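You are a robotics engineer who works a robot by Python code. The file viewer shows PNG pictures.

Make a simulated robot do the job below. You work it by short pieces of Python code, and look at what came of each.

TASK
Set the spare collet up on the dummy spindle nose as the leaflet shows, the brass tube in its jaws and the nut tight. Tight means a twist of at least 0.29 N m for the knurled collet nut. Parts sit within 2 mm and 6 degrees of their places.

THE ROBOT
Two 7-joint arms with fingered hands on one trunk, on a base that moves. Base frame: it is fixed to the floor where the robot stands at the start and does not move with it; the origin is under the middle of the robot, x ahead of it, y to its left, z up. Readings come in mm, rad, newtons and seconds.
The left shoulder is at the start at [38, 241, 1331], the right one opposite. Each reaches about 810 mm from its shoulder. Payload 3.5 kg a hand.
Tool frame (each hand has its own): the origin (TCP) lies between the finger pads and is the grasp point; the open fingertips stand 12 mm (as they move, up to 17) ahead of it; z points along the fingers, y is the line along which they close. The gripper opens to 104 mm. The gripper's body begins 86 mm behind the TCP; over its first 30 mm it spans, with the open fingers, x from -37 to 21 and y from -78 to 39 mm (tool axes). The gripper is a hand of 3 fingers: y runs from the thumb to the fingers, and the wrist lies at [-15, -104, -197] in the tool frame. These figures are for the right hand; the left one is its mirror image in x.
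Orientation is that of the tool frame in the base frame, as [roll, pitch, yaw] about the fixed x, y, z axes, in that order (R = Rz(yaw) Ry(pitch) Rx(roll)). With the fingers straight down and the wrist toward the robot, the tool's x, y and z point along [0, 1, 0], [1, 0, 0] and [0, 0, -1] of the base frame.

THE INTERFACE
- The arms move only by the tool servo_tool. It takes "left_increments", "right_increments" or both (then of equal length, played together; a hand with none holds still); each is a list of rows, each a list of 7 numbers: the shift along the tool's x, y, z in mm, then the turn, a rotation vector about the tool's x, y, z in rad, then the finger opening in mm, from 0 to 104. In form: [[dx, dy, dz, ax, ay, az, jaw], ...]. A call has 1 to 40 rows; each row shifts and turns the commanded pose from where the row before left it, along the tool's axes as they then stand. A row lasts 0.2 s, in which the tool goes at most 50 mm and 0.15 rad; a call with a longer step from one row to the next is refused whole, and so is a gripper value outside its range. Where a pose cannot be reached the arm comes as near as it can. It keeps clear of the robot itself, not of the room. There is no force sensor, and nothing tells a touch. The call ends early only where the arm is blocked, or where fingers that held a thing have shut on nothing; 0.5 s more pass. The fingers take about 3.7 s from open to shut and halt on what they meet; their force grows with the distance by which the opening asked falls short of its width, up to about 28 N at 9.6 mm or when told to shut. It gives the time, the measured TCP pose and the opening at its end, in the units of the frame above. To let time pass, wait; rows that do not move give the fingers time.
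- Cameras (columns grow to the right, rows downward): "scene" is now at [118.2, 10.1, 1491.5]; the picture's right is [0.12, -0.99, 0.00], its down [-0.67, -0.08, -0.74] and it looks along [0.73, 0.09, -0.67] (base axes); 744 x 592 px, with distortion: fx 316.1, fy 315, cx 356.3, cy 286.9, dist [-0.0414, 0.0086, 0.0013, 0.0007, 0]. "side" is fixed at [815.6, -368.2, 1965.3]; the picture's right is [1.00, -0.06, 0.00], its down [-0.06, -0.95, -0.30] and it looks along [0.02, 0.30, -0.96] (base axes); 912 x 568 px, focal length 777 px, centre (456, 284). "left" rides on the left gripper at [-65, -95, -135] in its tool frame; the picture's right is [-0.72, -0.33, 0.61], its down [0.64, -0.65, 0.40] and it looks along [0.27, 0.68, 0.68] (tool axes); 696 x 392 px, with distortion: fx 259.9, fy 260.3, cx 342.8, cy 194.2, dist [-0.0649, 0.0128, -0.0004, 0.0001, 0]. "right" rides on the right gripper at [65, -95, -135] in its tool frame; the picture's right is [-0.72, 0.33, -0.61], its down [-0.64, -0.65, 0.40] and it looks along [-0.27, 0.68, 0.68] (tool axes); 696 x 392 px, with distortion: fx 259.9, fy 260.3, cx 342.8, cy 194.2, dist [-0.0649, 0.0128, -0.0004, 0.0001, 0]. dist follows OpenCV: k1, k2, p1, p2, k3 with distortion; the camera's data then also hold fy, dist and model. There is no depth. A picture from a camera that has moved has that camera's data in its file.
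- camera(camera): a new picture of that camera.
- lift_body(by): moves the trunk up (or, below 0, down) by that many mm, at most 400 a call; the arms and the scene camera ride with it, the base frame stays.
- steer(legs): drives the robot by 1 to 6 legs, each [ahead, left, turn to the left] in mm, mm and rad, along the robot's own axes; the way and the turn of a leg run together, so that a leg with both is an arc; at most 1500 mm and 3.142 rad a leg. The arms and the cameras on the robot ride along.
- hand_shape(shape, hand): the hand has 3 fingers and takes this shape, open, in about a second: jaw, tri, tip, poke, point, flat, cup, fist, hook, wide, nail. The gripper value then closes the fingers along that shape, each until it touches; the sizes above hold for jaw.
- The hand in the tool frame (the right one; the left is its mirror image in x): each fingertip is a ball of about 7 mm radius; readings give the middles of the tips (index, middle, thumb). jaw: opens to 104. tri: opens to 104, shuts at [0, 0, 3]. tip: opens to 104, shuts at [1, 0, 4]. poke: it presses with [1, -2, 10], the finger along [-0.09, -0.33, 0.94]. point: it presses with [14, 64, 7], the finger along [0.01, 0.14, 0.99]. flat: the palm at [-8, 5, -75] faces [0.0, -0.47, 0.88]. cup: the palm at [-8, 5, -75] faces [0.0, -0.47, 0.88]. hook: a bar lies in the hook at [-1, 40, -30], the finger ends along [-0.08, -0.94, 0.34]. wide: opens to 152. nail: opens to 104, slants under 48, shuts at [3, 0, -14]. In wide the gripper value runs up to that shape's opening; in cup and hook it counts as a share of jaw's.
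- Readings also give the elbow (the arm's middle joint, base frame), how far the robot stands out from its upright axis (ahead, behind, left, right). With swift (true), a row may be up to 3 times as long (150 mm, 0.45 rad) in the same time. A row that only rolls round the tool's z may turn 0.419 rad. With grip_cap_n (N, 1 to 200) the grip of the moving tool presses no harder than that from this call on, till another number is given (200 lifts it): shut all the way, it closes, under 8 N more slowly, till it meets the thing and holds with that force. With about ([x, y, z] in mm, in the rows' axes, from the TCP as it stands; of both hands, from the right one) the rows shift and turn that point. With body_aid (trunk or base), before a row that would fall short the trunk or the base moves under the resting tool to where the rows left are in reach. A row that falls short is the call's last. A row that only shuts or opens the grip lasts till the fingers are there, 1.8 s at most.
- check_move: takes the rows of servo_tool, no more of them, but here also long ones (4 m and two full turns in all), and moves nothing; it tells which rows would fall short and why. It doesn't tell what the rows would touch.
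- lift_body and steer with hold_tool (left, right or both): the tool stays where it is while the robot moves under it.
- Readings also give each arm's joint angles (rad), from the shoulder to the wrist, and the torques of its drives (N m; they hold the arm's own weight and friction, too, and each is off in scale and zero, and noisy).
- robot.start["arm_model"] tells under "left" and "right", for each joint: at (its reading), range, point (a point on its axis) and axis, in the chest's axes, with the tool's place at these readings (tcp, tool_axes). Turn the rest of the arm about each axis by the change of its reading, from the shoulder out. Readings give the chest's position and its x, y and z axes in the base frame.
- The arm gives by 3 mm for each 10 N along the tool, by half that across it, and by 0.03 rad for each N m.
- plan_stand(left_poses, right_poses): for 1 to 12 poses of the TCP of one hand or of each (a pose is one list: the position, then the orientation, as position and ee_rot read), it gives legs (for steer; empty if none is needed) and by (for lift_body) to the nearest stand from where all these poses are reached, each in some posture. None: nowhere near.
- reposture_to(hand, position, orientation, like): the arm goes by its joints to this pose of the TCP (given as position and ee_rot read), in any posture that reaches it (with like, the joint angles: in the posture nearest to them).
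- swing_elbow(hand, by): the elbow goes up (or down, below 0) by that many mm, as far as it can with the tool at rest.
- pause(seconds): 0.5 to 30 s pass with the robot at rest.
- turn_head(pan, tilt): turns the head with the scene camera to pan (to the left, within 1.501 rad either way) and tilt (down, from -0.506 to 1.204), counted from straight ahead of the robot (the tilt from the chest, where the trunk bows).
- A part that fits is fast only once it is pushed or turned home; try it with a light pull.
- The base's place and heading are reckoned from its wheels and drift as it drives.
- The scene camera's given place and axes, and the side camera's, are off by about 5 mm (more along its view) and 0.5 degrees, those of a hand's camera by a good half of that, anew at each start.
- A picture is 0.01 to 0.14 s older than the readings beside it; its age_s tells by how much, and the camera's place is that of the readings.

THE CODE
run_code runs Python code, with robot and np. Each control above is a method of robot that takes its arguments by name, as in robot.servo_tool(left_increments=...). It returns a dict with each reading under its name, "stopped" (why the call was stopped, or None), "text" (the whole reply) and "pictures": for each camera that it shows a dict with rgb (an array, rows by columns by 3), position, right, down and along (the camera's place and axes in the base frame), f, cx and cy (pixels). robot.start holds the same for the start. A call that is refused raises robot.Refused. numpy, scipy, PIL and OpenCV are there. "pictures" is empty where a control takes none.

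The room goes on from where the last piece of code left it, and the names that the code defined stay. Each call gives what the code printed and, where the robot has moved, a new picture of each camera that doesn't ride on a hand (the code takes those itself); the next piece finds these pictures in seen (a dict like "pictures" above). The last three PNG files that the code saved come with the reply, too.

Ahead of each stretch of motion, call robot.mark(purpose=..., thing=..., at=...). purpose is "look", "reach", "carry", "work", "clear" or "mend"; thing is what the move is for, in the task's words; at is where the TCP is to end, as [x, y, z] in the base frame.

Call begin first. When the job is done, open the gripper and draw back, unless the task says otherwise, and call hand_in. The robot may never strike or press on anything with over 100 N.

Request:
begin()

```text
The code runs in /workdir/runs/start0.
time_s: 0.0
left_position: [368.9, 179.1, 1035.9]
left_ee_rot: [3.141, 0.0, 1.569]
left_finger_gap: 103.8
left_shape: jaw
left_fingertips: [[-5.4, 59.2, 3.3], [10.9, 60.1, 3.8], [0.0, -59.5, 2.0]]
left_joint angles: [0.119, 0.138, -0.274, 2.454, -0.038, -1.864, 0.293]
left_joint torques: [5.86, 0.26, 1.08, 3.96, -0.13, 0.58, 0.03]
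left_elbow: [82.4, 274.1, 1034.4]
right_position: [432.8, -186.1, 1093.4]
right_ee_rot: [-3.141, 0.001, 1.571]
right_finger_gap: 103.7
right_shape: jaw
right_fingertips: [[6.1, 58.3, 2.7], [-10.1, 58.5, 3.6], [-0.1, -58.6, 2.2]]
right_joint angles: [0.435, 0.066, -0.188, 2.271, 0.016, -2.004, 0.206]
right_joint torques: [7.88, -1.1, 0.92, 3.24, -0.07, 0.58, 0.13]
right_elbow: [174.8, -258.0, 1060.8]
trunk travel left (down, up): [-426.0, 328.0]
robot x, y, heading: [2.5, -0.3, -0.002]
stands out: [510.0, 240.0, 334.0, 309.0]
chest position: [19.1, -0.0, 1330.8]
chest axes: [[0.9988, 0.0, -0.0491], [0.0, 1.0, 0.0], [0.0491, 0.0, 0.9988]]
head pan, tilt: [0.117, 0.738]
at 0 s; pictures: scene, side
```

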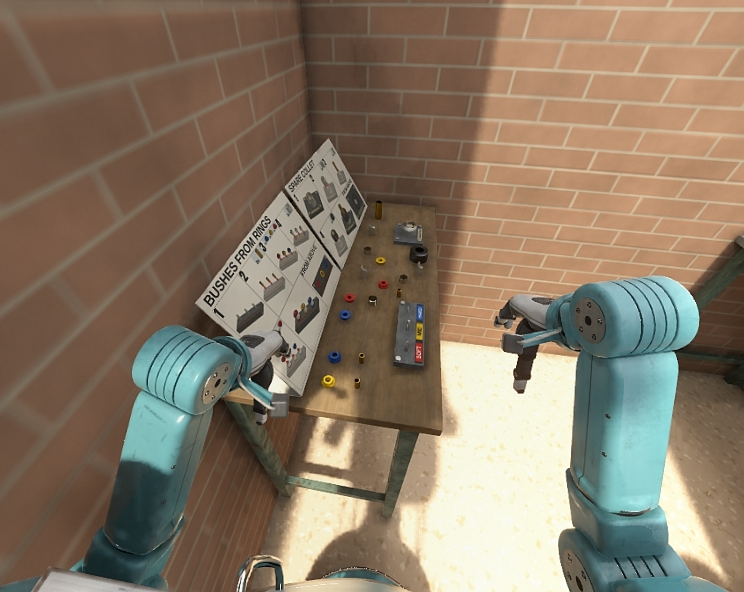

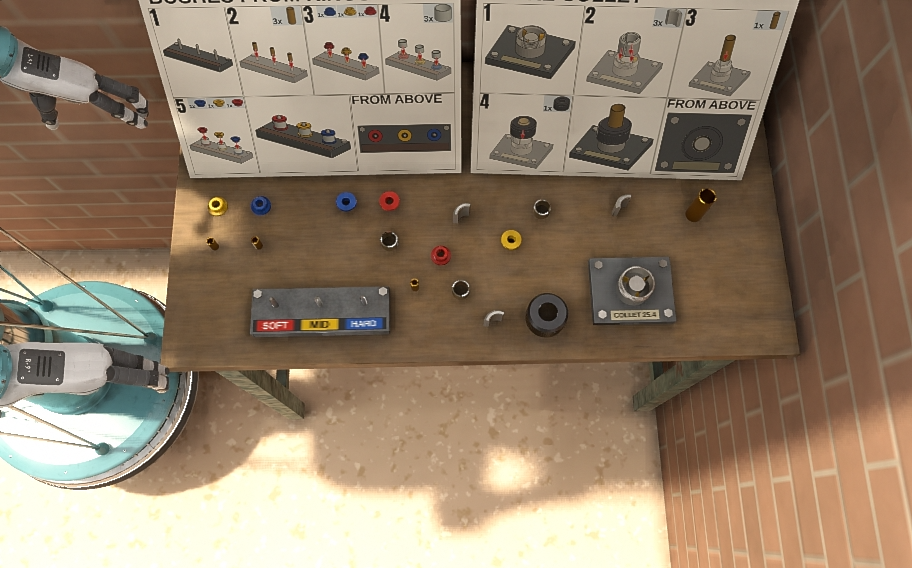

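```python
import cv2, json
from PIL import Image
print(robot.start.keys())
for k,v in robot.start.items():
    if k not in ('pictures','text'): print(k, v)
p=robot.start['pictures']
for k in p: print(k,{a:b for a,b in p[k].items() if a!='rgb'})
def crop(img,x0,y0,x1,y1,s,name):
    im=Image.fromarray(img[y0:y1,x0:x1]).resize(((x1-x0)*s,(y1-y0)*s),Image.LANCZOS); im.save(name)
crop(p['side']['rgb'],465,0,805,190,4,'a.png')
crop(p['side']['rgb'],430,170,750,350,4,'b.png')
crop(p['scene']['rgb'],270,125,450,305,6,'c.png')
```

```text
dict_keys(['stopped', 'text', 'time_s', 'left_position', 'left_ee_rot', 'left_finger_gap', 'left_shape', 'left_fingertips', 'left_joint angles', 'left_joint torques', 'left_elbow', 'right_position', 'right_ee_rot', 'right_finger_gap', 'right_shape', 'right_fingertips', 'right_joint angles', 'right_joint torques', 'right_elbow', 'trunk travel left (down, up)', 'robot x, y, heading', 'stands out', 'chest position', 'chest axes', 'head pan, tilt', 'pictures', 'arm_model'])
stopped None
time_s 0.0
left_position [368.9, 179.1, 1035.9]
left_ee_rot [3.141, 0.0, 1.569]
left_finger_gap 103.8
left_shape jaw
left_fingertips [[-5.4, 59.2, 3.3], [10.9, 60.1, 3.8], [0.0, -59.5, 2.0]]
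left_joint angles [0.119, 0.138, -0.274, 2.454, -0.038, -1.864, 0.293]
left_joint torques [5.86, 0.26, 1.08, 3.96, -0.13, 0.58, 0.03]
left_elbow [82.4, 274.1, 1034.4]
right_position [432.8, -186.1, 1093.4]
right_ee_rot [-3.141, 0.001, 1.571]
right_finger_gap 103.7
right_shape jaw
right_fingertips [[6.1, 58.3, 2.7], [-10.1, 58.5, 3.6], [-0.1, -58.6, 2.2]]
right_joint angles [0.435, 0.066, -0.188, 2.271, 0.016, -2.004, 0.206]
right_joint torques [7.88, -1.1, 0.92, 3.24, -0.07, 0.58, 0.13]
right_elbow [174.8, -258.0, 1060.8]
trunk travel left (down, up) [-426.0, 328.0]
robot x, y, heading [2.5, -0.3, -0.002]
stands out [510.0, 240.0, 334.0, 309.0]
chest position [19.1, -0.0, 1330.8]
chest axes [[0.9988, 0.0, -0.0491], [0.0, 1.0, 0.0], [0.0491, 0.0, 0.9988]]
head pan, tilt [0.117, 0.738]
arm_model {'left': {'at': [0.11921, 0.13806, -0.27349, 2.45358, -0.03752, -1.86419, 0.29269], 'range': [[-1.15192, 2.96706], [-0.40143, 2.56563], [-2.56563, 2.56563], [0.03491, 2.51327], [-2.86234, 2.86234], [-2.00713, 2.00713], [-3.00197, 3.00197]], 'point': [[20.0, 173.5, 0.0], [20.0, 240.5, 0.0], [30.7, 253.0, -89.0], [83.1, 274.3, -294.4], [152.8, 246.3, -238.5], [251.0, 194.0, -85.4], [286.2, 194.0, -127.6]], 'axis': [[0.0, -1.0, 0.0], [0.9929, 0.0, 0.1188], [-0.1177, -0.1375, 0.9835], [-0.2525, -0.9537, -0.1636], [-0.5189, 0.2761, -0.809], [-0.2216, -0.9575, -0.1847], [-0.6403, 0.0, 0.7682]], 'slides': [False, False, False, False, False, False, False], 'tcp': [365.0, 178.9, -277.3], 'tool_axes': [[0.0, 1.0, -0.0001], [0.9988, 0.0, 0.049], [0.049, -0.0001, -0.9988]]}, 'right': {'at': [0.43494, 0.0658, -0.18815, 2.2712, 0.01623, -2.00364, 0.20508], 'range': [[-1.15192, 2.96706], [-0.40143, 2.56563], [-2.56563, 2.56563], [0.03491, 2.51327], [-2.86234, 2.86234], [-2.00713, 2.00713], [-3.00197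, 3.00197]], 'point': [[20.0, -173.5, 0.0], [20.0, -240.5, 0.0], [58.0, -246.5, -81.9], [172.6, -255.0, -261.4], [235.3, -236.5, -194.4], [313.7, -201.4, -25.7], [348.9, -201.4, -67.9]], 'axis': [[0.0, -1.0, 0.0], [-0.9069, 0.0, -0.4214], [0.4205, -0.0657, -0.9049], [0.1425, -0.9802, 0.1374], [0.4141, 0.1851, 0.8912], [0.157, -0.979, 0.1303], [0.6402, 0.0004, -0.7682]], 'slides': [False, False, False, False, False, False, False], 'tcp': [427.6, -186.3, -217.5], 'tool_axes': [[-0.0005, 1.0, 0.0001], [0.9988, 0.0005, 0.0489], [0.0489, 0.0001, -0.9988]]}}
scene {'position': array([ 118.2,   10.1, 1491.5]), 'right': array([ 0.1175, -0.9931,  0.    ]), 'down': array([-0.6686, -0.0791, -0.7394]), 'along': array([ 0.7343,  0.0869, -0.6732]), 'f': 316.1, 'cx': 356.3, 'cy': 286.9, 'fy': 315.0, 'dist': array([-0.0414,  0.0086,  0.0013,  0.0007,  0.    ]), 'model': 'radial', 'age_s': 0.023}
right {'position': array([ 338. , -121.5, 1228.7]), 'right': array([ 0.3263, -0.7194,  0.6131]), 'down': array([-0.6518, -0.641 , -0.4052]), 'along': array([ 0.6845, -0.2674, -0.6782]), 'f': 259.9, 'cx': 342.8, 'cy': 194.2, 'fy': 260.3, 'dist': array([-0.0649,  0.0128, -0.0004,  0.0001,  0.    ]), 'model': 'radial', 'age_s': 0.033}
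left {'position': array([ 274.5,  113.6, 1171.2]), 'right': array([-0.3269, -0.7197, -0.6126]), 'down': array([-0.6526,  0.6407, -0.4045]), 'along': array([ 0.6836,  0.2675, -0.6791]), 'f': 259.9, 'cx': 342.8, 'cy': 194.2, 'fy': 260.3, 'dist': array([-0.0649,  0.0128, -0.0004,  0.0001,  0.    ]), 'model': 'radial', 'age_s': 0.025}
side {'position': array([ 815.6, -368.2, 1965.3]), 'right': array([ 0.9979, -0.0647,  0.    ]), 'down': array([-0.0618, -0.9532, -0.2961]), 'along': array([ 0.0192,  0.2955, -0.9552]), 'f': 776.9, 'cx': 456.0, 'cy': 284.0, 'age_s': 0.042}
at 0 s; pictures: a.png, b.png, c.png
```

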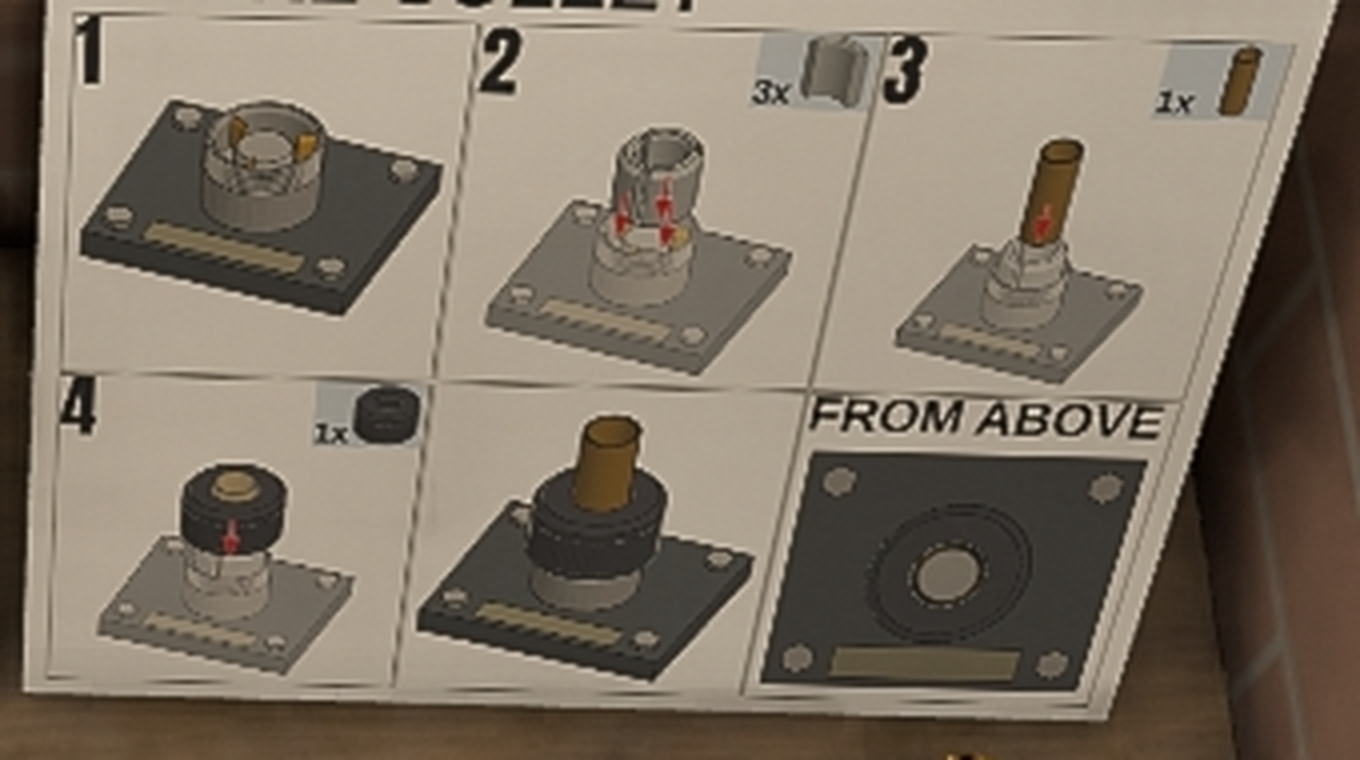

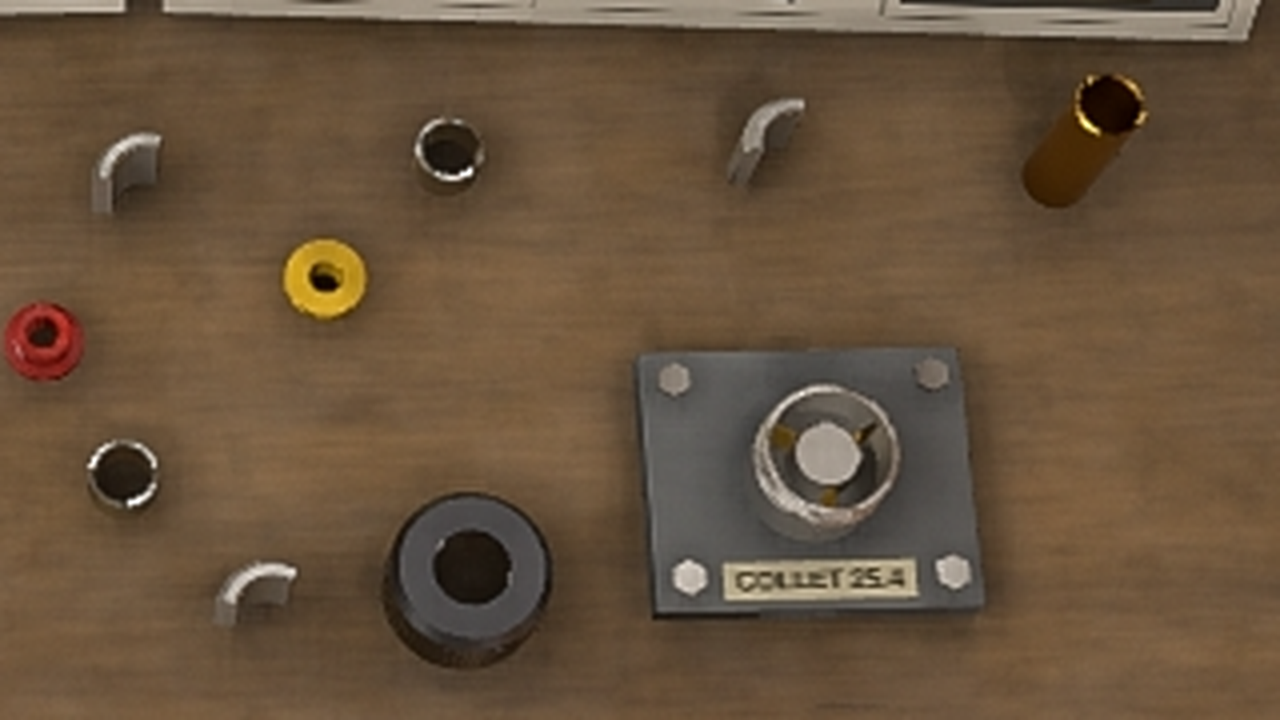

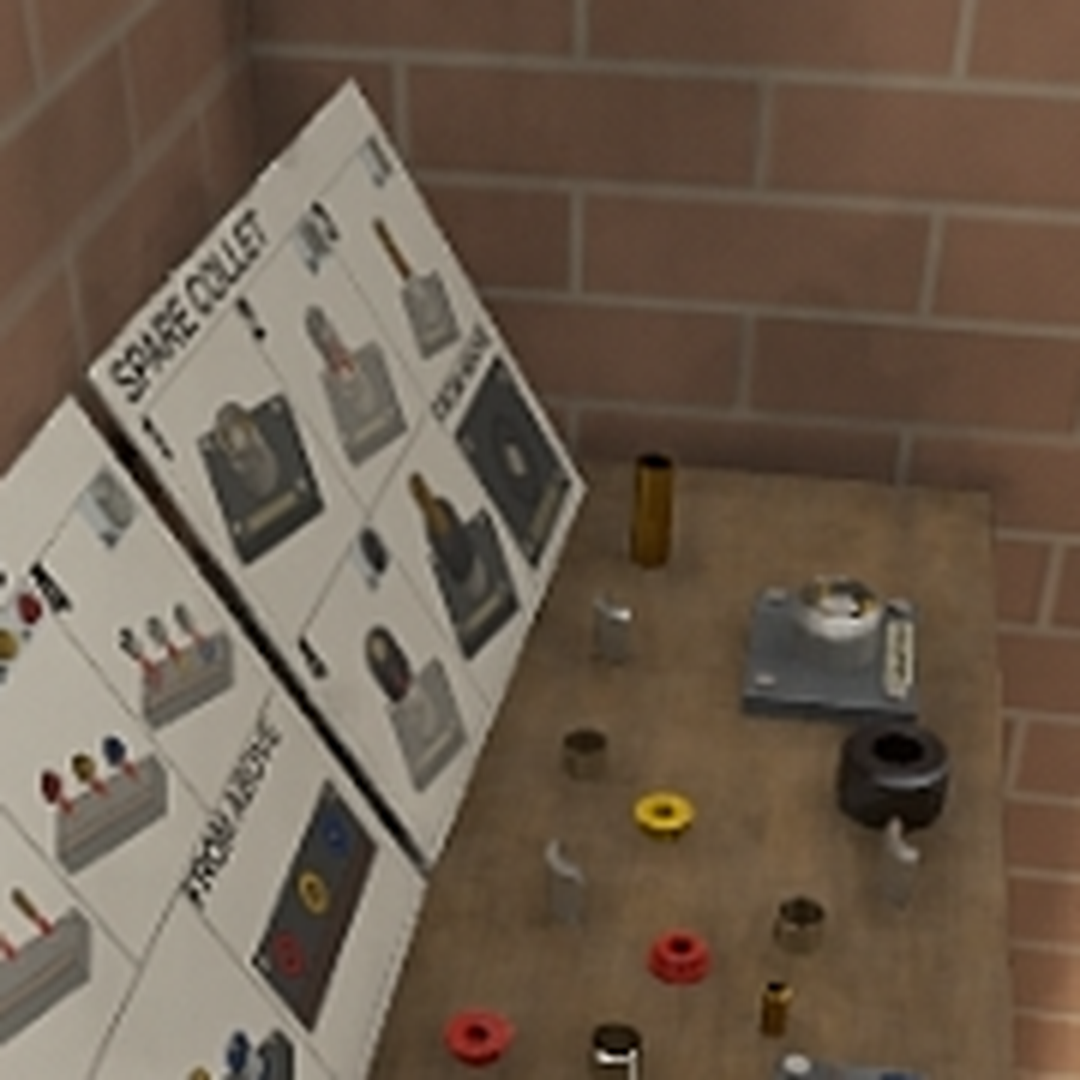

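```python
from scipy.spatial.transform import Rotation as Rot
from scipy.optimize import least_squares
np.set_printoptions(precision=3,suppress=True,linewidth=160)
def Kof(c): return np.array([[c['f'],0,c['cx']],[0,c.get('fy',c['f']),c['cy']],[0,0,1.]])
def Rc(c):
    M=np.array([c['right'],c['down'],c['along']],float); u,s,vt=np.linalg.svd(M); return u@vt
def ray(c,u,v):
    d=np.array(c.get('dist',np.zeros(5)),float)
    n=cv2.undistortPointsIter(np.array([[[u,v]]],float),Kof(c),d,None,None,(3,100,1e-10))[0,0]
    r=Rc(c).T@np.array([n[0],n[1],1]); return np.array(c['position'],float), r/np.linalg.norm(r)
def proj(c,P):
    P=np.atleast_2d(np.array(P,float)); Q=(P-np.array(c['position']))@Rc(c).T
    x=Q[:,0]/Q[:,2]; y=Q[:,1]/Q[:,2]; k1,k2,p1,p2,k3=c.get('dist',np.zeros(5)); r2=x*x+y*y
    s=1+k1*r2+k2*r2*r2+k3*r2**3
    xd=x*s+2*p1*x*y+p2*(r2+2*x*x); yd=y*s+p1*(r2+2*y*y)+2*p2*x*y
    return np.stack([c['f']*xd+c['cx'],c.get('fy',c['f'])*yd+c['cy']],1)
def tri(*obs):
    A=np.zeros((3,3));b=np.zeros(3);rs=[]
    for c,u,v in obs:
        o,d=ray(c,u,v);M=np.eye(3)-np.outer(d,d);A+=M;b+=M@o;rs.append((o,M))
    P=np.linalg.solve(A,b); return P,[round(float(np.linalg.norm(M@(P-o))),1) for o,M in rs]
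def onz(c,u,v,z):
    o,d=ray(c,u,v); return o+d*(z-o[2])/d[2]
P0=robot.start['pictures']; S=P0['side'];C=P0['scene']
def sb(x,y): return (S,430+x/4-.5,170+y/4-.5)
def sc(x,y): return (C,270+x/6-.5,125+y/6-.5)
for n,a,b in [('tube top',(1110,104),(654,461)),('yellow',(325,277),(663,810)),('nut top',(472,566),(896,748)),('nose top',(827,449),(839,600)),('red',(42,333),(680,947)),('ring',(123,472),(801,910)),('ring2',(450,150),(585,741)),('bolt',(674,379),(765,679))]:
    print(n,tri(sb(*a),sc(*b)))
for n,a,b in [('corner near',(166,370),(441,431)),('corner far',(799,353),(435,207)),('leaf BR',(743,180),(367.5,206)),('leaf BL',(471,173),(341,269.5)),('leaf1 BL',(190,177),(301,397))]:
    print(n,tri((S,*a),(C,*b)))
crop(P0['right']['rgb'],0,0,696,392,2,'a.png');crop(P0['left']['rgb'],0,0,696,392,2,'b.png')
crop(p['side']['rgb'],475,0,700,100,7,'c.png')
```

```text
tube top (array([1203.232,   56.712,  939.239]), [1.6, 1.6])
yellow (array([922.815,  30.789, 880.943]), [1.5, 1.5])
nut top (array([963.064, -89.6  , 903.069]), [1.7, 1.7])
nose top (array([1090.877,  -58.682,  915.424]), [2.1, 2.1])
red (array([816.392,  16.013, 878.911]), [1.8, 1.8])
ring (array([842.545, -41.839, 886.371]), [1.7, 1.7])
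ring2 (array([973.561,  76.816, 885.934]), [1.2, 1.2])
bolt (array([1046.211,  -19.59 ,  886.821]), [1.8, 1.8])
corner near (array([ 408.3  , -127.143,  849.228]), [0.9, 0.9])
corner far (array([1321.167, -168.371,  869.405]), [3.8, 3.8])
leaf BR (array([1286.87 ,  104.836,  873.719]), [2.7, 2.7])
leaf BL (array([872.226, 147.935, 869.056]), [0.7, 0.7])
leaf1 BL (array([438.735, 168.193, 868.508]), [1.9, 1.9])
at 0 s; pictures: a.png, b.png, c.png
```

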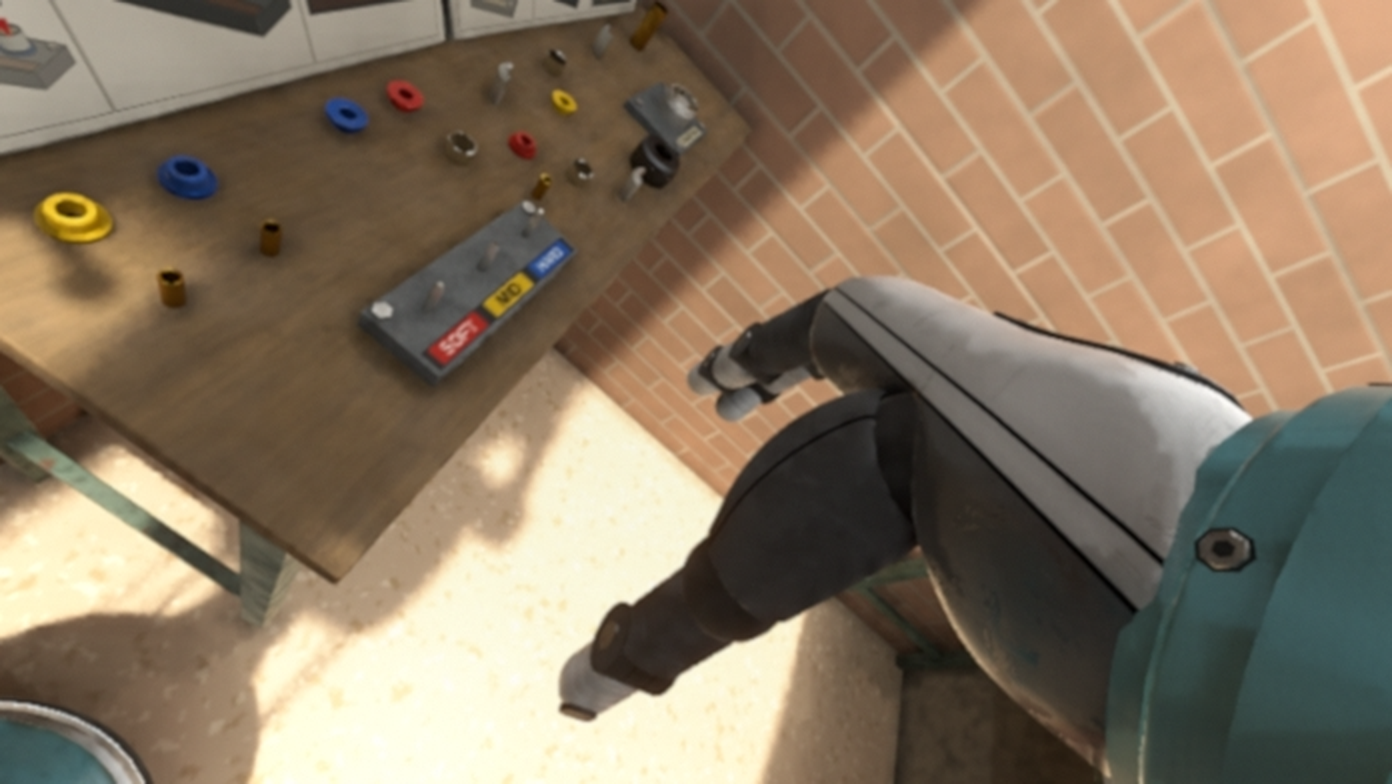

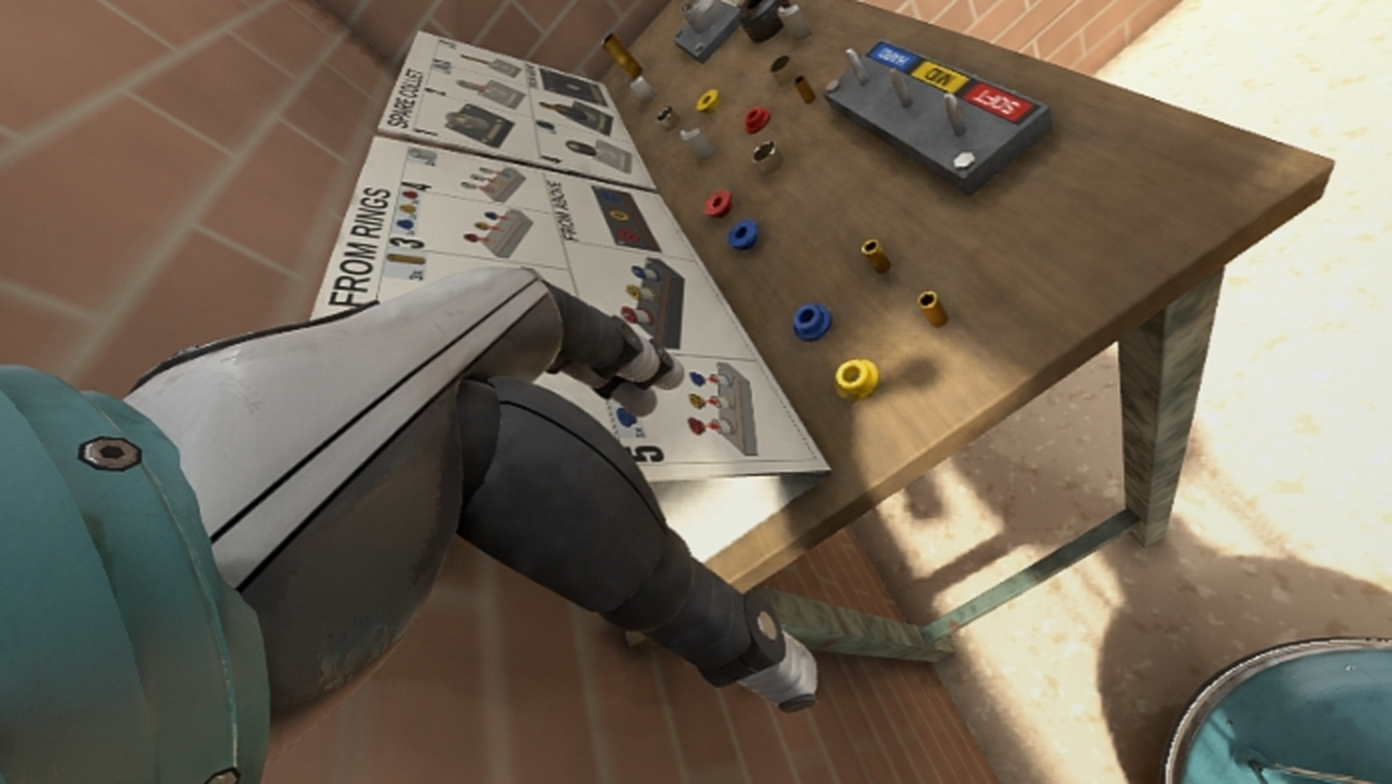

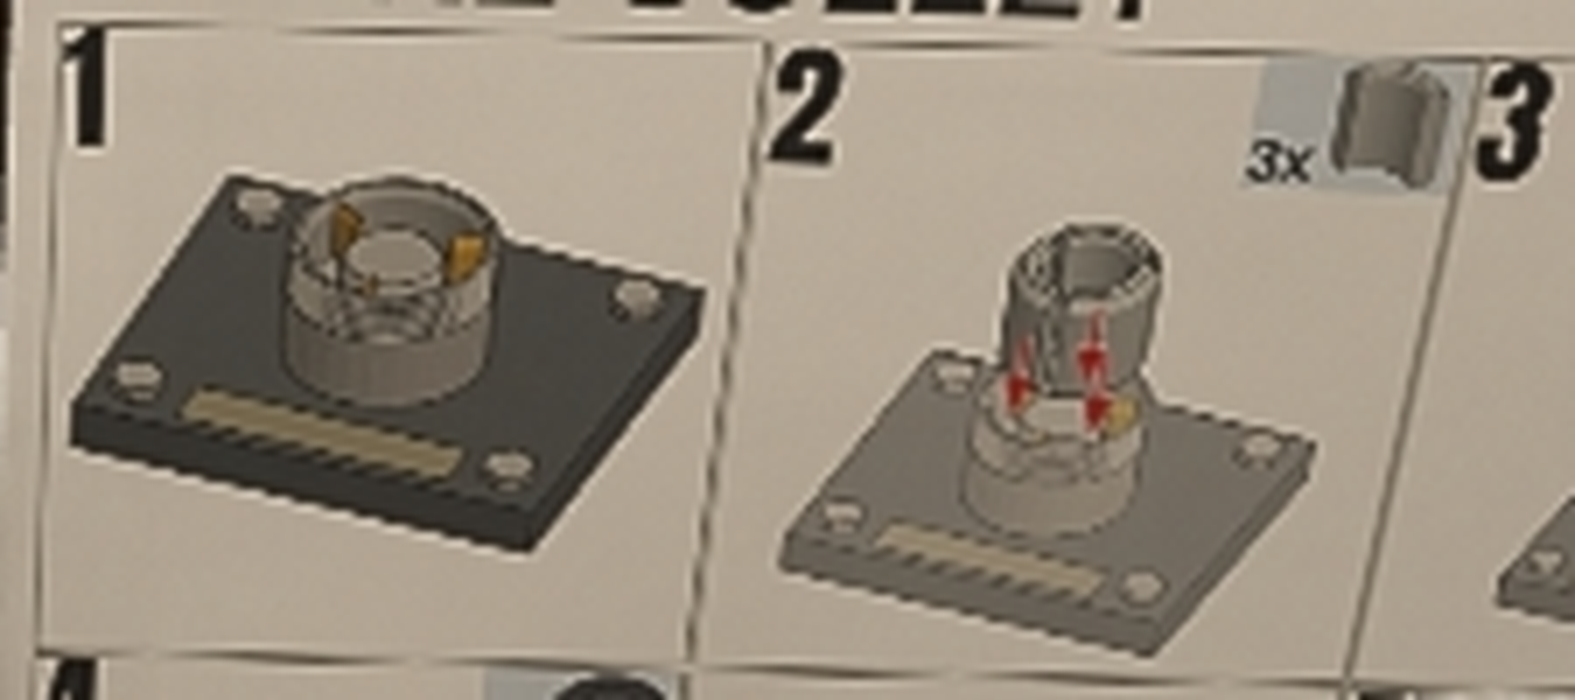

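```python
Rr=P0['right'];Lf=P0['left']
for n,c,u,v in [('wall',C,445,341),('wall',C,570,360),('wall',C,740,388),('wall side',S,657,430),('wall side',S,667,565),('leg',S,640,408),('leg',S,300,417),('leg sc',C,387,516),('other',Rr,450,332),('other',Rr,450,390),('other sc',C,700,365),('base',S,197,390),('base',S,80,489)]:
    print(n,onz(c,u,v,0))
print('leaf top',tri(sc(352,78),(Lf,420/2,31/2)), tri(sc(88,372),(Lf,377/2,133/2)))
print('corner',tri((C,441,431),(Rr,168,290),(Lf,667,80),(S,166,368)))
for n,a,b,c in [('jawA',(122,150),(556,855),(505,68)),('jawB',(765,112),(612,607),(606,32)),('jawC',(250,572),(897,842),(638,173))]:
    print(n,tri(sb(*a),sc(*b),(Rr,c[0]/2,c[1]/2)))
def mosaic(items,name,cols=3):
    w=max(i.shape[1] for i in items);h=max(i.shape[0] for i in items);rows=-(-len(items)//cols)
    M=np.zeros((rows*h,min(cols,len(items))*w,3),np.uint8)
    for k,i in enumerate(items): M[(k//cols)*h:(k//cols)*h+i.shape[0],(k%cols)*w:(k%cols)*w+i.shape[1]]=i
    Image.fromarray(M).save(name)
def zoom(c,u,v,r,s,gamma=1.0):
    u=int(round(u));v=int(round(v))
    M=np.array([[s,0,-(u-r)*s],[0,s,-(v-r)*s]],float)
    im=cv2.warpAffine(np.ascontiguousarray(c['rgb']),M,(2*r*s,2*r*s),flags=cv2.INTER_CUBIC)
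    if gamma!=1: im=(255*(im/255.)**gamma).astype(np.uint8)
    return im
mosaic([zoom(S,462,213,18,14),zoom(S,622,205,18,14),zoom(S,494,318,18,14),zoom(S,636,285,25,10),zoom(S,547,314,25,10,.7),zoom(S,701,205,25,10)],'a.png')
```

```text
wall [1333.329 -374.271    0.   ]
wall [ 1275.611 -1072.263     0.   ]
wall [ 1189.576 -1932.974     0.   ]
wall side [1332.286 -174.522    0.   ]
wall side [1311.156 -491.877    0.   ]
leg [1297.228 -117.209    0.   ]
leg [440.89  -84.312   0.   ]
leg sc [424.956 -74.846   0.   ]
other [ 1237.744 -1895.355     0.   ]
other [  861.17  -1937.365     0.   ]
other sc [ 1321.682 -1813.666     0.   ]
base [180.089   0.948   0.   ]
base [ -97.514 -225.013    0.   ]
leaf top (array([1335.752,  263.781, 1120.928]), [3.8, 3.8]) (array([ 902.296,  306.048, 1120.997]), [5.9, 5.9])
corner (array([ 405.357, -125.918,  854.537]), [0.9, 5.9, 3.2, 5.2])
jawA (array([850.252,  81.707, 898.188]), [0.9, 4.1, 4.7])
jawB (array([1089.495,   78.131,  897.327]), [2.8, 7.7, 6.7])
jawC (array([884.471, -85.162, 898.018]), [1.7, 4.9, 4.0])
at 0 s; pictures: a.png
```

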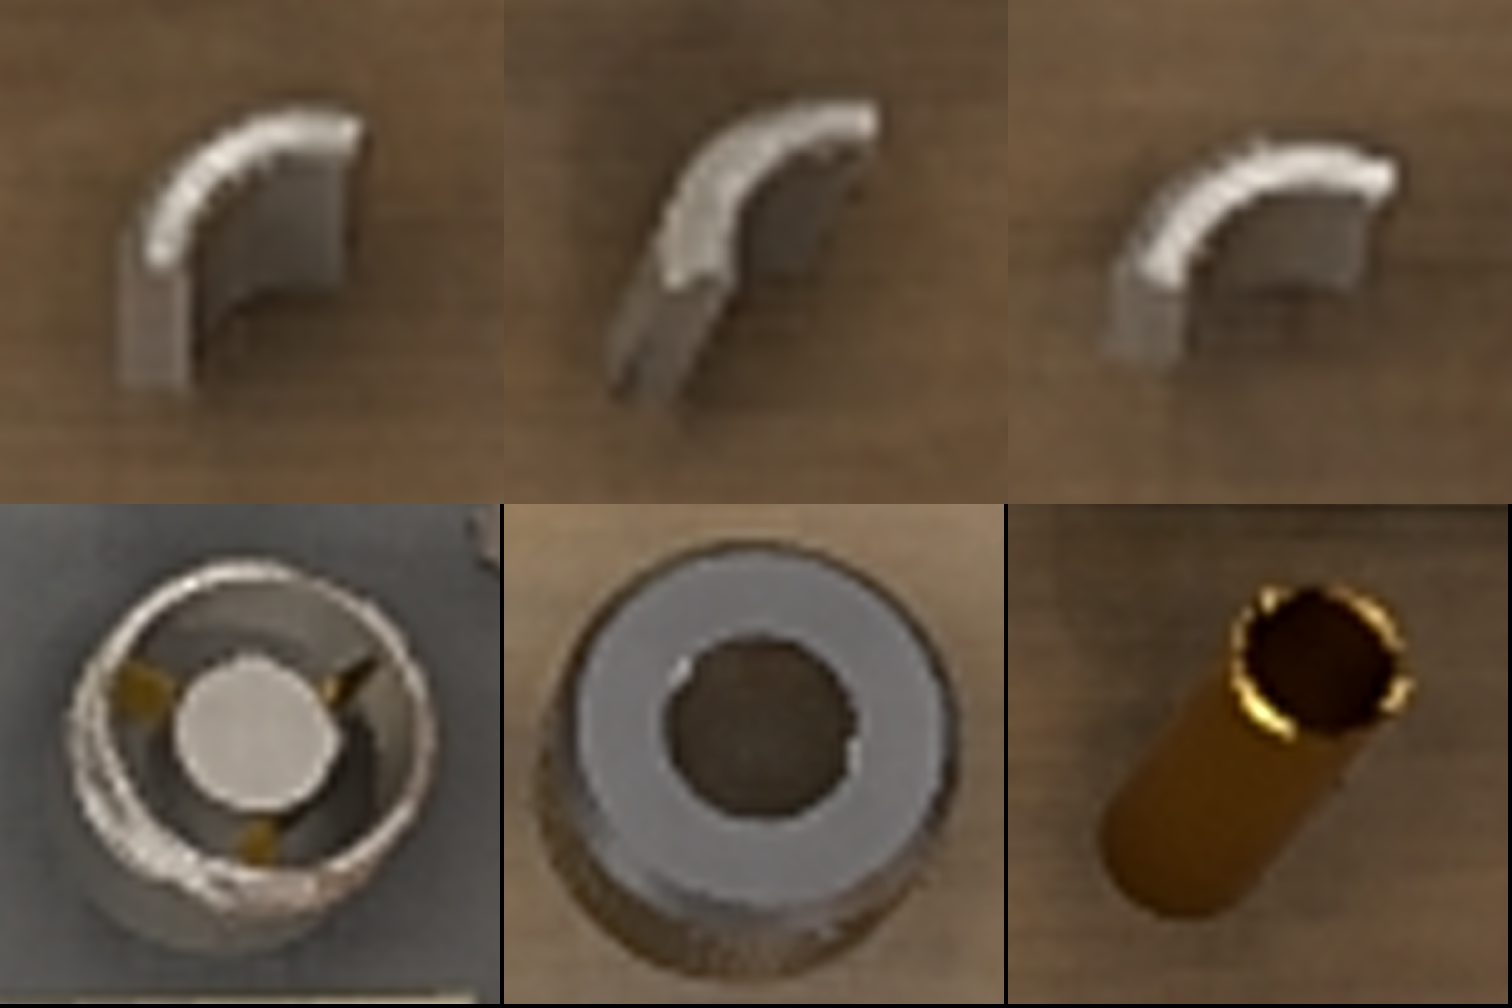

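```python
AM=robot.start['arm_model']
def fk(hand,q):
    m=AM[hand];T=np.eye(4);pts=[];axs=[]
    for i in range(7):
        a=np.array(m['axis'][i]);a=a/np.linalg.norm(a);pt=np.array(m['point'][i])
        pts.append(T[:3,:3]@pt+T[:3,3]);axs.append(T[:3,:3]@a)
        R=Rot.from_rotvec(a*(q[i]-m['at'][i])).as_matrix();A=np.eye(4);A[:3,:3]=R;A[:3,3]=pt-R@pt;T=T@A
    return T[:3,:3]@np.array(m['tcp'])+T[:3,3], T[:3,:3]@np.array(m['tool_axes']).T, np.array(pts),np.array(axs)
def Rdown(yaw,tilt=0):
    a=np.radians(yaw);y=np.array([np.cos(a),np.sin(a),0]);z=np.array([0,0,-1.]);R=np.stack([np.cross(y,z),y,z],1)
    return R@Rot.from_rotvec([np.radians(tilt),0,0]).as_matrix()
def jac(hand,q):
    p_,R,pts,axs=fk(hand,q);return p_,R,pts,np.vstack([np.cross(axs,p_-pts).T,axs.T])
def ik(hand,pc,Rc_,q0,n=60):
    rg=np.array(AM[hand]['range']);q=np.array(q0,float);mid=rg.mean(1);hw=(rg[:,1]-rg[:,0])/2
    for it in range(n):
        p_,R,pts,J=jac(hand,q);J=J.copy();J[:3]/=300
        e=np.r_[(pc-p_)/300,Rot.from_matrix(Rc_@R.T).as_rotvec()]
        Ji=J.T@np.linalg.inv(J@J.T+1e-4*np.eye(6));g=-((q-mid)/hw)**7*0.05*(it<n-5)
        dq=Ji@e+(np.eye(7)-Ji@J)@g;q=np.clip(q+dq/max(1,np.abs(dq).max()/.3),rg[:,0],rg[:,1])
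    p_,R,pts,_=fk(hand,q);return q,np.linalg.norm(p_-pc)+300*np.linalg.norm(Rot.from_matrix(Rc_@R.T).as_rotvec()),pts
def sim(hand,stand,zc,seq,verbose=True):
    x,y,h=stand;Rb=Rot.from_euler('z',h,degrees=True).as_matrix();o=np.array([x,y,0])+Rb@[19,0,zc]
    q=np.array(AM[hand]['at']);pp=o+Rb@fk(hand,q)[0];yw=h
    for n,P,yaw in seq:
        for t in np.linspace(0,1,12)[1:]:
            q,e,pts=ik(hand,Rb.T@(pp+(np.array(P)-pp)*t-o),Rb.T@Rdown(yw+(yaw-yw)*t),q,10)
        pp=np.array(P,float);yw=yaw
        print(' ',n,yaw,'err %.0f'%e,q.round(2),'elbow',(o+Rb@pts[3]).round())
N=[1091,-59,925]
seq=[('B',[1089,78,895],130),('p',N,-34),('A',[850,82,895],121),('p',N,86),('C',[884,-85,895],111),('p',N,206),('tube',[1203,57,925],86),('nut',[963,-90,890],120),('nut',[1091,-59,1020],120)]
for st,zc in [((850,-500,86),1480),((800,-500,86),1550),((850,-560,86),1430)]:
    print(st,zc);sim('right',st,zc,seq)
def eul(R): return Rot.from_matrix(R).as_euler('xyz').tolist()
print(robot.plan_stand(right_poses=[list(map(float,P))+eul(Rdown(y)) for n,P,y in seq])['text'])
```

```text
(850, -500, 86) 1480
  B 130 err 82 [ 0.74  0.07 -0.42  0.33  1.05 -0.69 -1.17] elbow [1118. -257. 1274.]
  p -34 err 17 [ 0.89 -0.22 -0.02  0.03 -0.58 -1.45  2.54] elbow [1044. -227. 1317.]
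  A 121 err 105 [ 0.81 -0.31  0.87  0.13 -0.36 -0.28 -0.86] elbow [1039. -247. 1291.]
  p 86 err 1344 [ 1.51  0.21  1.19  0.15 -1.69 -2.01  3.  ] elbow [1202. -195. 1473.]
  C 111 err 755 [ 1.74 -0.4   2.57  2.08  0.32 -0.78  3.  ] elbow [1009. -188. 1505.]
  p 206 err 217 [ 1.06 -0.08  2.26  0.42 -1.65 -1.36  3.  ] elbow [1109. -224. 1316.]
  tube 86 err 746 [ 1.19 -0.03  2.57  0.53 -1.52 -0.26  3.  ] elbow [1117. -208. 1345.]
  nut 120 err 840 [ 1.7  -0.33  2.57  1.46 -1.48 -0.3   3.  ] elbow [1029. -182. 1493.]
  nut 120 err 475 [ 1.97  0.05  2.57  1.94 -0.79 -0.57  3.  ] elbow [1145. -195. 1576.]
(800, -500, 86) 1550
  B 130 err 172 [ 0.64  0.09 -0.49  0.33  1.19 -0.66 -1.26] elbow [1070. -278. 1324.]
  p -34 err 76 [ 0.61 -0.04 -0.43  0.46 -0.24 -1.51  2.41] elbow [1031. -283. 1318.]
  A 121 err 160 [ 0.59 -0.11 -0.64  0.46  0.09 -0.38  0.16] elbow [1006. -289. 1315.]
  p 86 err 1836 [ 1.59  0.06  0.51  0.33  2.86 -1.93 -2.91] elbow [1097. -181. 1582.]
  C 111 err 113 [ 0.9  -0.4   2.57  0.8   2.86  0.45  0.32] elbow [ 954. -263. 1355.]
  p 206 err 96 [ 0.89 -0.02  2.01  0.36  1.82  1.35  0.47] elbow [1079. -252. 1351.]
  tube 86 err 176 [0.91 0.09 2.57 0.35 2.07 0.32 1.21] elbow [1102. -259. 1349.]
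  nut 120 err 1278 [ 2.42 -0.4  -1.57  0.03 -1.72  1.01 -2.84] elbow [ 911. -292. 1750.]
  nut 120 err 1035 [ 2.97 -0.4  -1.26  0.03 -1.43  2.01 -3.  ] elbow [ 903. -430. 1814.]
(850, -560, 86) 1430
  B 130 err 97 [ 0.99 -0.   -0.32  0.03  0.96 -0.68 -1.22] elbow [1102. -271. 1287.]
  p -34 err 45 [ 0.89 -0.14 -0.56  0.33 -0.07 -1.7   2.45] elbow [1053. -289. 1261.]
  A 121 err 120 [ 0.83 -0.25 -0.66  0.33  0.24 -0.52  0.07] elbow [1017. -304. 1253.]
  p 86 err 1836 [ 2.97 -0.4  -0.97  0.03  1.44 -1.68 -3.  ] elbow [ 955. -498. 1697.]
  C 111 err 1893 [ 2.97 -0.4  -0.92  0.03  1.47 -1.69 -3.  ] elbow [ 956. -499. 1698.]
  p 206 err 1612 [ 2.97 -0.4  -0.91  0.03  1.47 -1.99 -3.  ] elbow [ 956. -499. 1698.]
  tube 86 err 1786 [ 2.97 -0.4  -0.68  0.03  1.68 -2.01 -3.  ] elbow [ 960. -504. 1700.]
  nut 120 err 1829 [ 2.97 -0.4  -0.66  0.03  1.68 -2.01 -3.  ] elbow [ 961. -504. 1701.]
  nut 120 err 1761 [ 2.97 -0.4  -0.68  0.03  1.63 -2.01 -3.  ] elbow [ 960. -504. 1700.]
legs: [[675.0, -300.0, 0.0], [0.0, 0.0, 1.047]]
by: -100.0
at 0 s; pictures: scene, side
```

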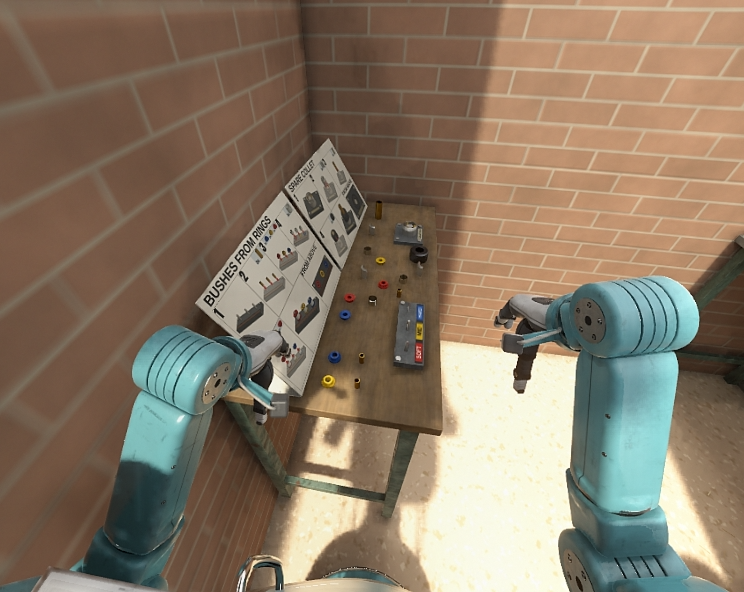

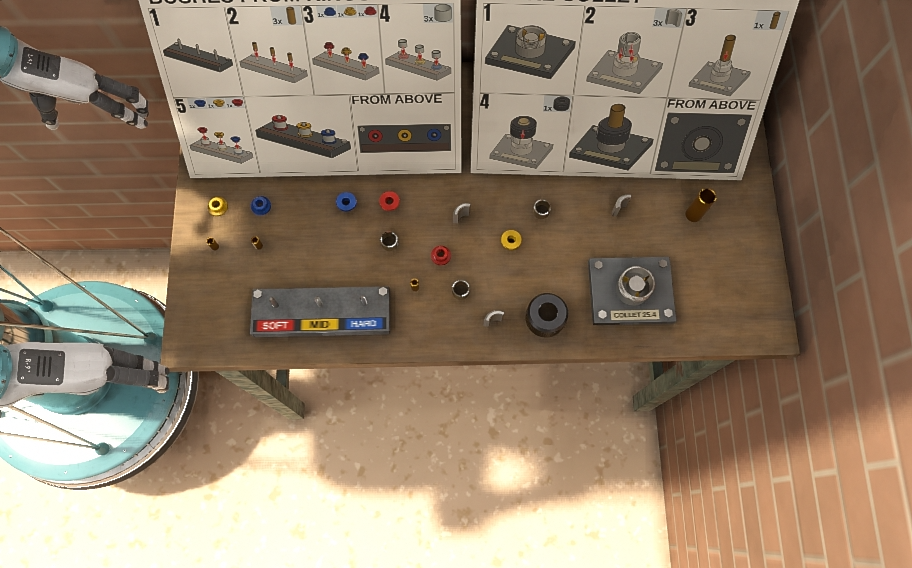

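```python
def sim2(hand,stand,zc,seq,verbose=False):
    x,y,h=stand;Rb=Rot.from_euler('z',h,degrees=True).as_matrix();o=np.array([x,y,0])+Rb@[19,0,zc]
    q=np.array(AM[hand]['at']);pp=o+Rb@fk(hand,q)[0];yw=h;rg=np.array(AM[hand]['range']);m=9;ex=0
    for n,P,yaw in seq:
        for t in np.linspace(0,1,7)[1:]:
            q,e,pts=ik(hand,Rb.T@(pp+(np.array(P)-pp)*t-o),Rb.T@Rdown(yw+(yaw-yw)*t),q,9)
        pp=np.array(P,float);yw=yaw
        if verbose: print(' ',n,yaw,'err %.0f'%e,q.round(2),'elbow',(o+Rb@pts[3]).round())
        if e>2 and not verbose: return -1,n,yaw
        mm=np.minimum(q-rg[:,0],rg[:,1]-q);mm[3]=min(mm[3],q[3]-.4);m=min(m,mm.min());ex=max(ex,(o+Rb@pts[3])[0])
    return round(m,2),round(ex)
seq=[('C',[884,-85,895],111),('p',N,-34),('B',[1089,78,895],130),('p',N,206),('A',[850,82,895],121),('p',N,86),('tube',[1203,57,925],86),('nut',[963,-90,890],120),('nut',[1091,-59,1020],120)]
import time;t=time.time()
for st in [(850,-430,86),(800,-430,86),(850,-460,100),(900,-460,110),(800,-400,75),(900,-430,100)]:
    for zc in (1280,1330,1400):
        print(st,zc,sim2('right',st,zc,seq))
print(time.time()-t)
```

```text
(850, -430, 86) 1280 (-1, 'p', -34)
(850, -430, 86) 1330 (-1, 'p', -34)
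(850, -430, 86) 1400 (np.float64(0.0), 1319)
(800, -430, 86) 1280 (-1, 'p', -34)
(800, -430, 86) 1330 (np.float64(0.01), 1270)
(800, -430, 86) 1400 (np.float64(0.03), 1281)
(850, -460, 100) 1280 (-1, 'p', -34)
(850, -460, 100) 1330 (-1, 'p', -34)
(850, -460, 100) 1400 (np.float64(0.06), 1333)
(900, -460, 110) 1280 (-1, 'p', -34)
(900, -460, 110) 1330 (-1, 'p', -34)
(900, -460, 110) 1400 (np.float64(0.04), 1374)
(800, -400, 75) 1280 (-1, 'p', -34)
(800, -400, 75) 1330 (-1, 'p', -34)
(800, -400, 75) 1400 (np.float64(0.0), 1270)
(900, -430, 100) 1280 (-1, 'p', -34)
(900, -430, 100) 1330 (-1, 'p', -34)
(900, -430, 100) 1400 (np.float64(0.0), 1375)
1.4094951152801514
at 0 s; pictures: none, as the robot has not moved
```

```python
for st,zc in [((800,-430,86),1380),((760,-430,70),1350),((740,-420,60),1350)]:
    print(st,zc);sim2('right',st,zc,seq,True)
seqL=[('A',[850,82,895],121),('p',N,-34)]
seqL2=[('C',[884,-85,895],111),('p',N,-34)]
for st,zc in [((800,-430,86),1380),((800,-430,70),1350),((850,-430,75),1350)]:
    print('left',st,zc);sim2('left',st,zc,seqL,True)
```

```text
(800, -430, 86) 1380
  C 111 err 0 [-0.12  0.14 -0.55  1.9  -0.04 -1.08  0.15] elbow [1069. -423. 1078.]
  p -34 err 0 [ 0.31 -0.38  0.22  1.44 -1.05 -1.88  1.81] elbow [ 946. -288. 1119.]
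  B 130 err 0 [ 0.48  0.46 -0.45  1.13  1.03 -0.95 -0.77] elbow [1176. -266. 1148.]
  p 206 err 0 [ 0.54  0.65 -0.67  1.27  1.45 -1.61 -1.82] elbow [1220. -271. 1176.]
  A 121 err 0 [ 0.49  0.04 -0.67  1.17  0.34 -0.91 -0.02] elbow [1047. -245. 1124.]
  p 86 err 0 [-0.15  0.51 -0.25  2.01  0.17 -1.11  0.46] elbow [1182. -431. 1112.]
  tube 86 err 0 [ 0.26  0.6  -0.26  1.44  0.53 -0.94  0.17] elbow [1213. -327. 1142.]
  nut 120 err 0 [-0.07  0.5  -0.56  1.94  0.33 -0.95  0.08] elbow [1174. -411. 1107.]
  nut 120 err 0 [ 0.02  0.92 -0.28  2.13  0.89 -1.08  0.01] elbow [1279. -392. 1191.]
(760, -430, 70) 1350
  C 111 err 0 [ 0.06  0.09 -0.65  1.83  0.14 -1.18 -0.04] elbow [1022. -440. 1050.]
  p -34 err 0 [ 0.49 -0.4   0.04  1.17 -1.   -1.88  1.8 ] elbow [ 943. -288. 1119.]
  B 130 err 0 [ 0.86  0.11 -0.48  0.57  1.02 -1.01 -1.12] elbow [1103. -252. 1174.]
  p 206 err 0 [ 0.86  0.26 -0.7   0.8   1.23 -1.8  -2.07] elbow [1138. -272. 1173.]
  A 121 err 0 [ 0.66 -0.19 -0.72  0.9   0.47 -0.9  -0.28] elbow [ 997. -265. 1132.]
  p 86 err 0 [ 0.18  0.39 -0.41  1.84  0.31 -1.2   0.22] elbow [1125. -439. 1077.]
  tube 86 err 0 [ 0.65  0.33 -0.41  1.07  0.57 -0.97 -0.13] elbow [1148. -321. 1136.]
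  nut 120 err 0 [ 0.18  0.38 -0.66  1.82  0.53 -1.08 -0.19] elbow [1114. -439. 1072.]
  nut 120 err 0 [ 0.45  0.6  -0.45  1.87  0.96 -1.34 -0.28] elbow [1197. -405. 1131.]
(740, -420, 60) 1350
  C 111 err 0 [ 0.14  0.04 -0.73  1.73  0.22 -1.17 -0.15] elbow [ 995. -448. 1054.]
  p -34 err 12 [ 0.6  -0.4  -0.11  0.93 -0.88 -1.84  1.88] elbow [ 953. -290. 1139.]
  B 130 err 36 [ 1.06 -0.13 -0.54  0.13  1.11 -0.93 -1.35] elbow [1058. -245. 1226.]
  p 206 err 17 [ 1.13 -0.08 -0.78  0.13  1.13 -1.71 -2.42] elbow [1070. -243. 1241.]
  A 121 err 1916 [ 2.97 -0.14 -0.2   0.03  1.68 -2.01 -3.  ] elbow [ 939. -462. 1648.]
  p 86 err 1703 [ 2.97 -0.4  -0.38  0.03  1.5  -1.99 -3.  ] elbow [ 868. -424. 1624.]
  tube 86 err 1805 [ 2.97 -0.4  -0.42  0.03  1.46 -1.86 -3.  ] elbow [ 867. -423. 1623.]
  nut 120 err 1864 [ 2.97 -0.4  -0.36  0.03  1.53 -1.77 -3.  ] elbow [ 868. -425. 1624.]
  nut 120 err 1802 [ 2.97 -0.4  -0.3   0.03  1.58 -1.74 -3.  ] elbow [ 869. -426. 1625.]
left (800, -430, 86) 1380
  A 121 err 14 [ 0.59 -0.4  -0.54  0.69 -0.66 -1.26  1.44] elbow [ 706. -213. 1167.]
  p -34 err 254 [ 0.9  -0.36 -0.96  0.33  1.11 -1.12 -1.4 ] elbow [ 708. -159. 1223.]
left (800, -430, 70) 1350
  A 121 err 0 [ 0.34 -0.23 -0.34  1.3  -0.71 -1.5   1.25] elbow [ 702. -222. 1084.]
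  p -34 err 0 [ 0.97 -0.39 -0.86  0.37  1.18 -1.12 -1.37] elbow [ 794. -138. 1212.]
left (850, -430, 75) 1350
  A 121 err 0 [ 0.3  -0.19 -0.35  1.38 -0.67 -1.47  1.16] elbow [ 723. -238. 1077.]
  p -34 err 0 [ 0.85 -0.25 -0.95  0.72  1.16 -1.22 -1.25] elbow [ 782. -137. 1174.]
at 0 s; pictures: none, as the robot has not moved
```

```python
NH=[1091,-59,965]
seq=[('C',[884,-85,895],111),('ph',NH,-34),('p',N,-34),('B',[1089,78,895],130),('p',N,206),('A',[850,82,895],121),('p',N,86),('tube',[1203,57,925],86),('nut',[963,-90,890],100),('nut',[1091,-59,1020],100)]
res=[]
for x in (700,740,780,820):
  for y in (-430,-470):
    for h in (90,100,110):
      for zc in (1350,1390,1430):
        r=sim2('right',(x,y,h),zc,seq)
        if r[0]>0: res.append((float(r[0]),r[1],x,y,h,zc))
for r in sorted(res,reverse=True)[:25]: print(r)
```

```text
(0.24, 1141, 700, -470, 110, 1430)
(0.21, 1142, 700, -470, 100, 1390)
(0.21, 1140, 700, -470, 110, 1390)
(0.19, 1189, 740, -470, 110, 1430)
(0.18, 1165, 700, -430, 110, 1390)
(0.16, 1159, 700, -430, 100, 1390)
(0.16, 1146, 700, -470, 100, 1430)
(0.15, 1230, 780, -470, 110, 1430)
(0.15, 1196, 740, -470, 100, 1430)
(0.15, 1184, 740, -470, 100, 1390)
(0.15, 1182, 740, -470, 110, 1390)
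(0.15, 1177, 700, -430, 100, 1430)
(0.13, 1209, 740, -430, 110, 1390)
(0.12, 1201, 740, -430, 110, 1430)
(0.12, 1172, 740, -470, 90, 1390)
(0.12, 1169, 700, -430, 90, 1430)
(0.12, 1164, 700, -430, 90, 1390)
(0.12, 1156, 700, -430, 110, 1430)
(0.11, 1267, 820, -470, 110, 1430)
(0.11, 1244, 780, -430, 110, 1430)
(0.11, 1234, 780, -470, 100, 1430)
(0.11, 1222, 740, -430, 100, 1430)
(0.11, 1204, 740, -430, 100, 1390)
(0.11, 1159, 700, -430, 90, 1350)
(0.11, 1145, 700, -470, 110, 1350)
at 0 s; pictures: none, as the robot has not moved
```

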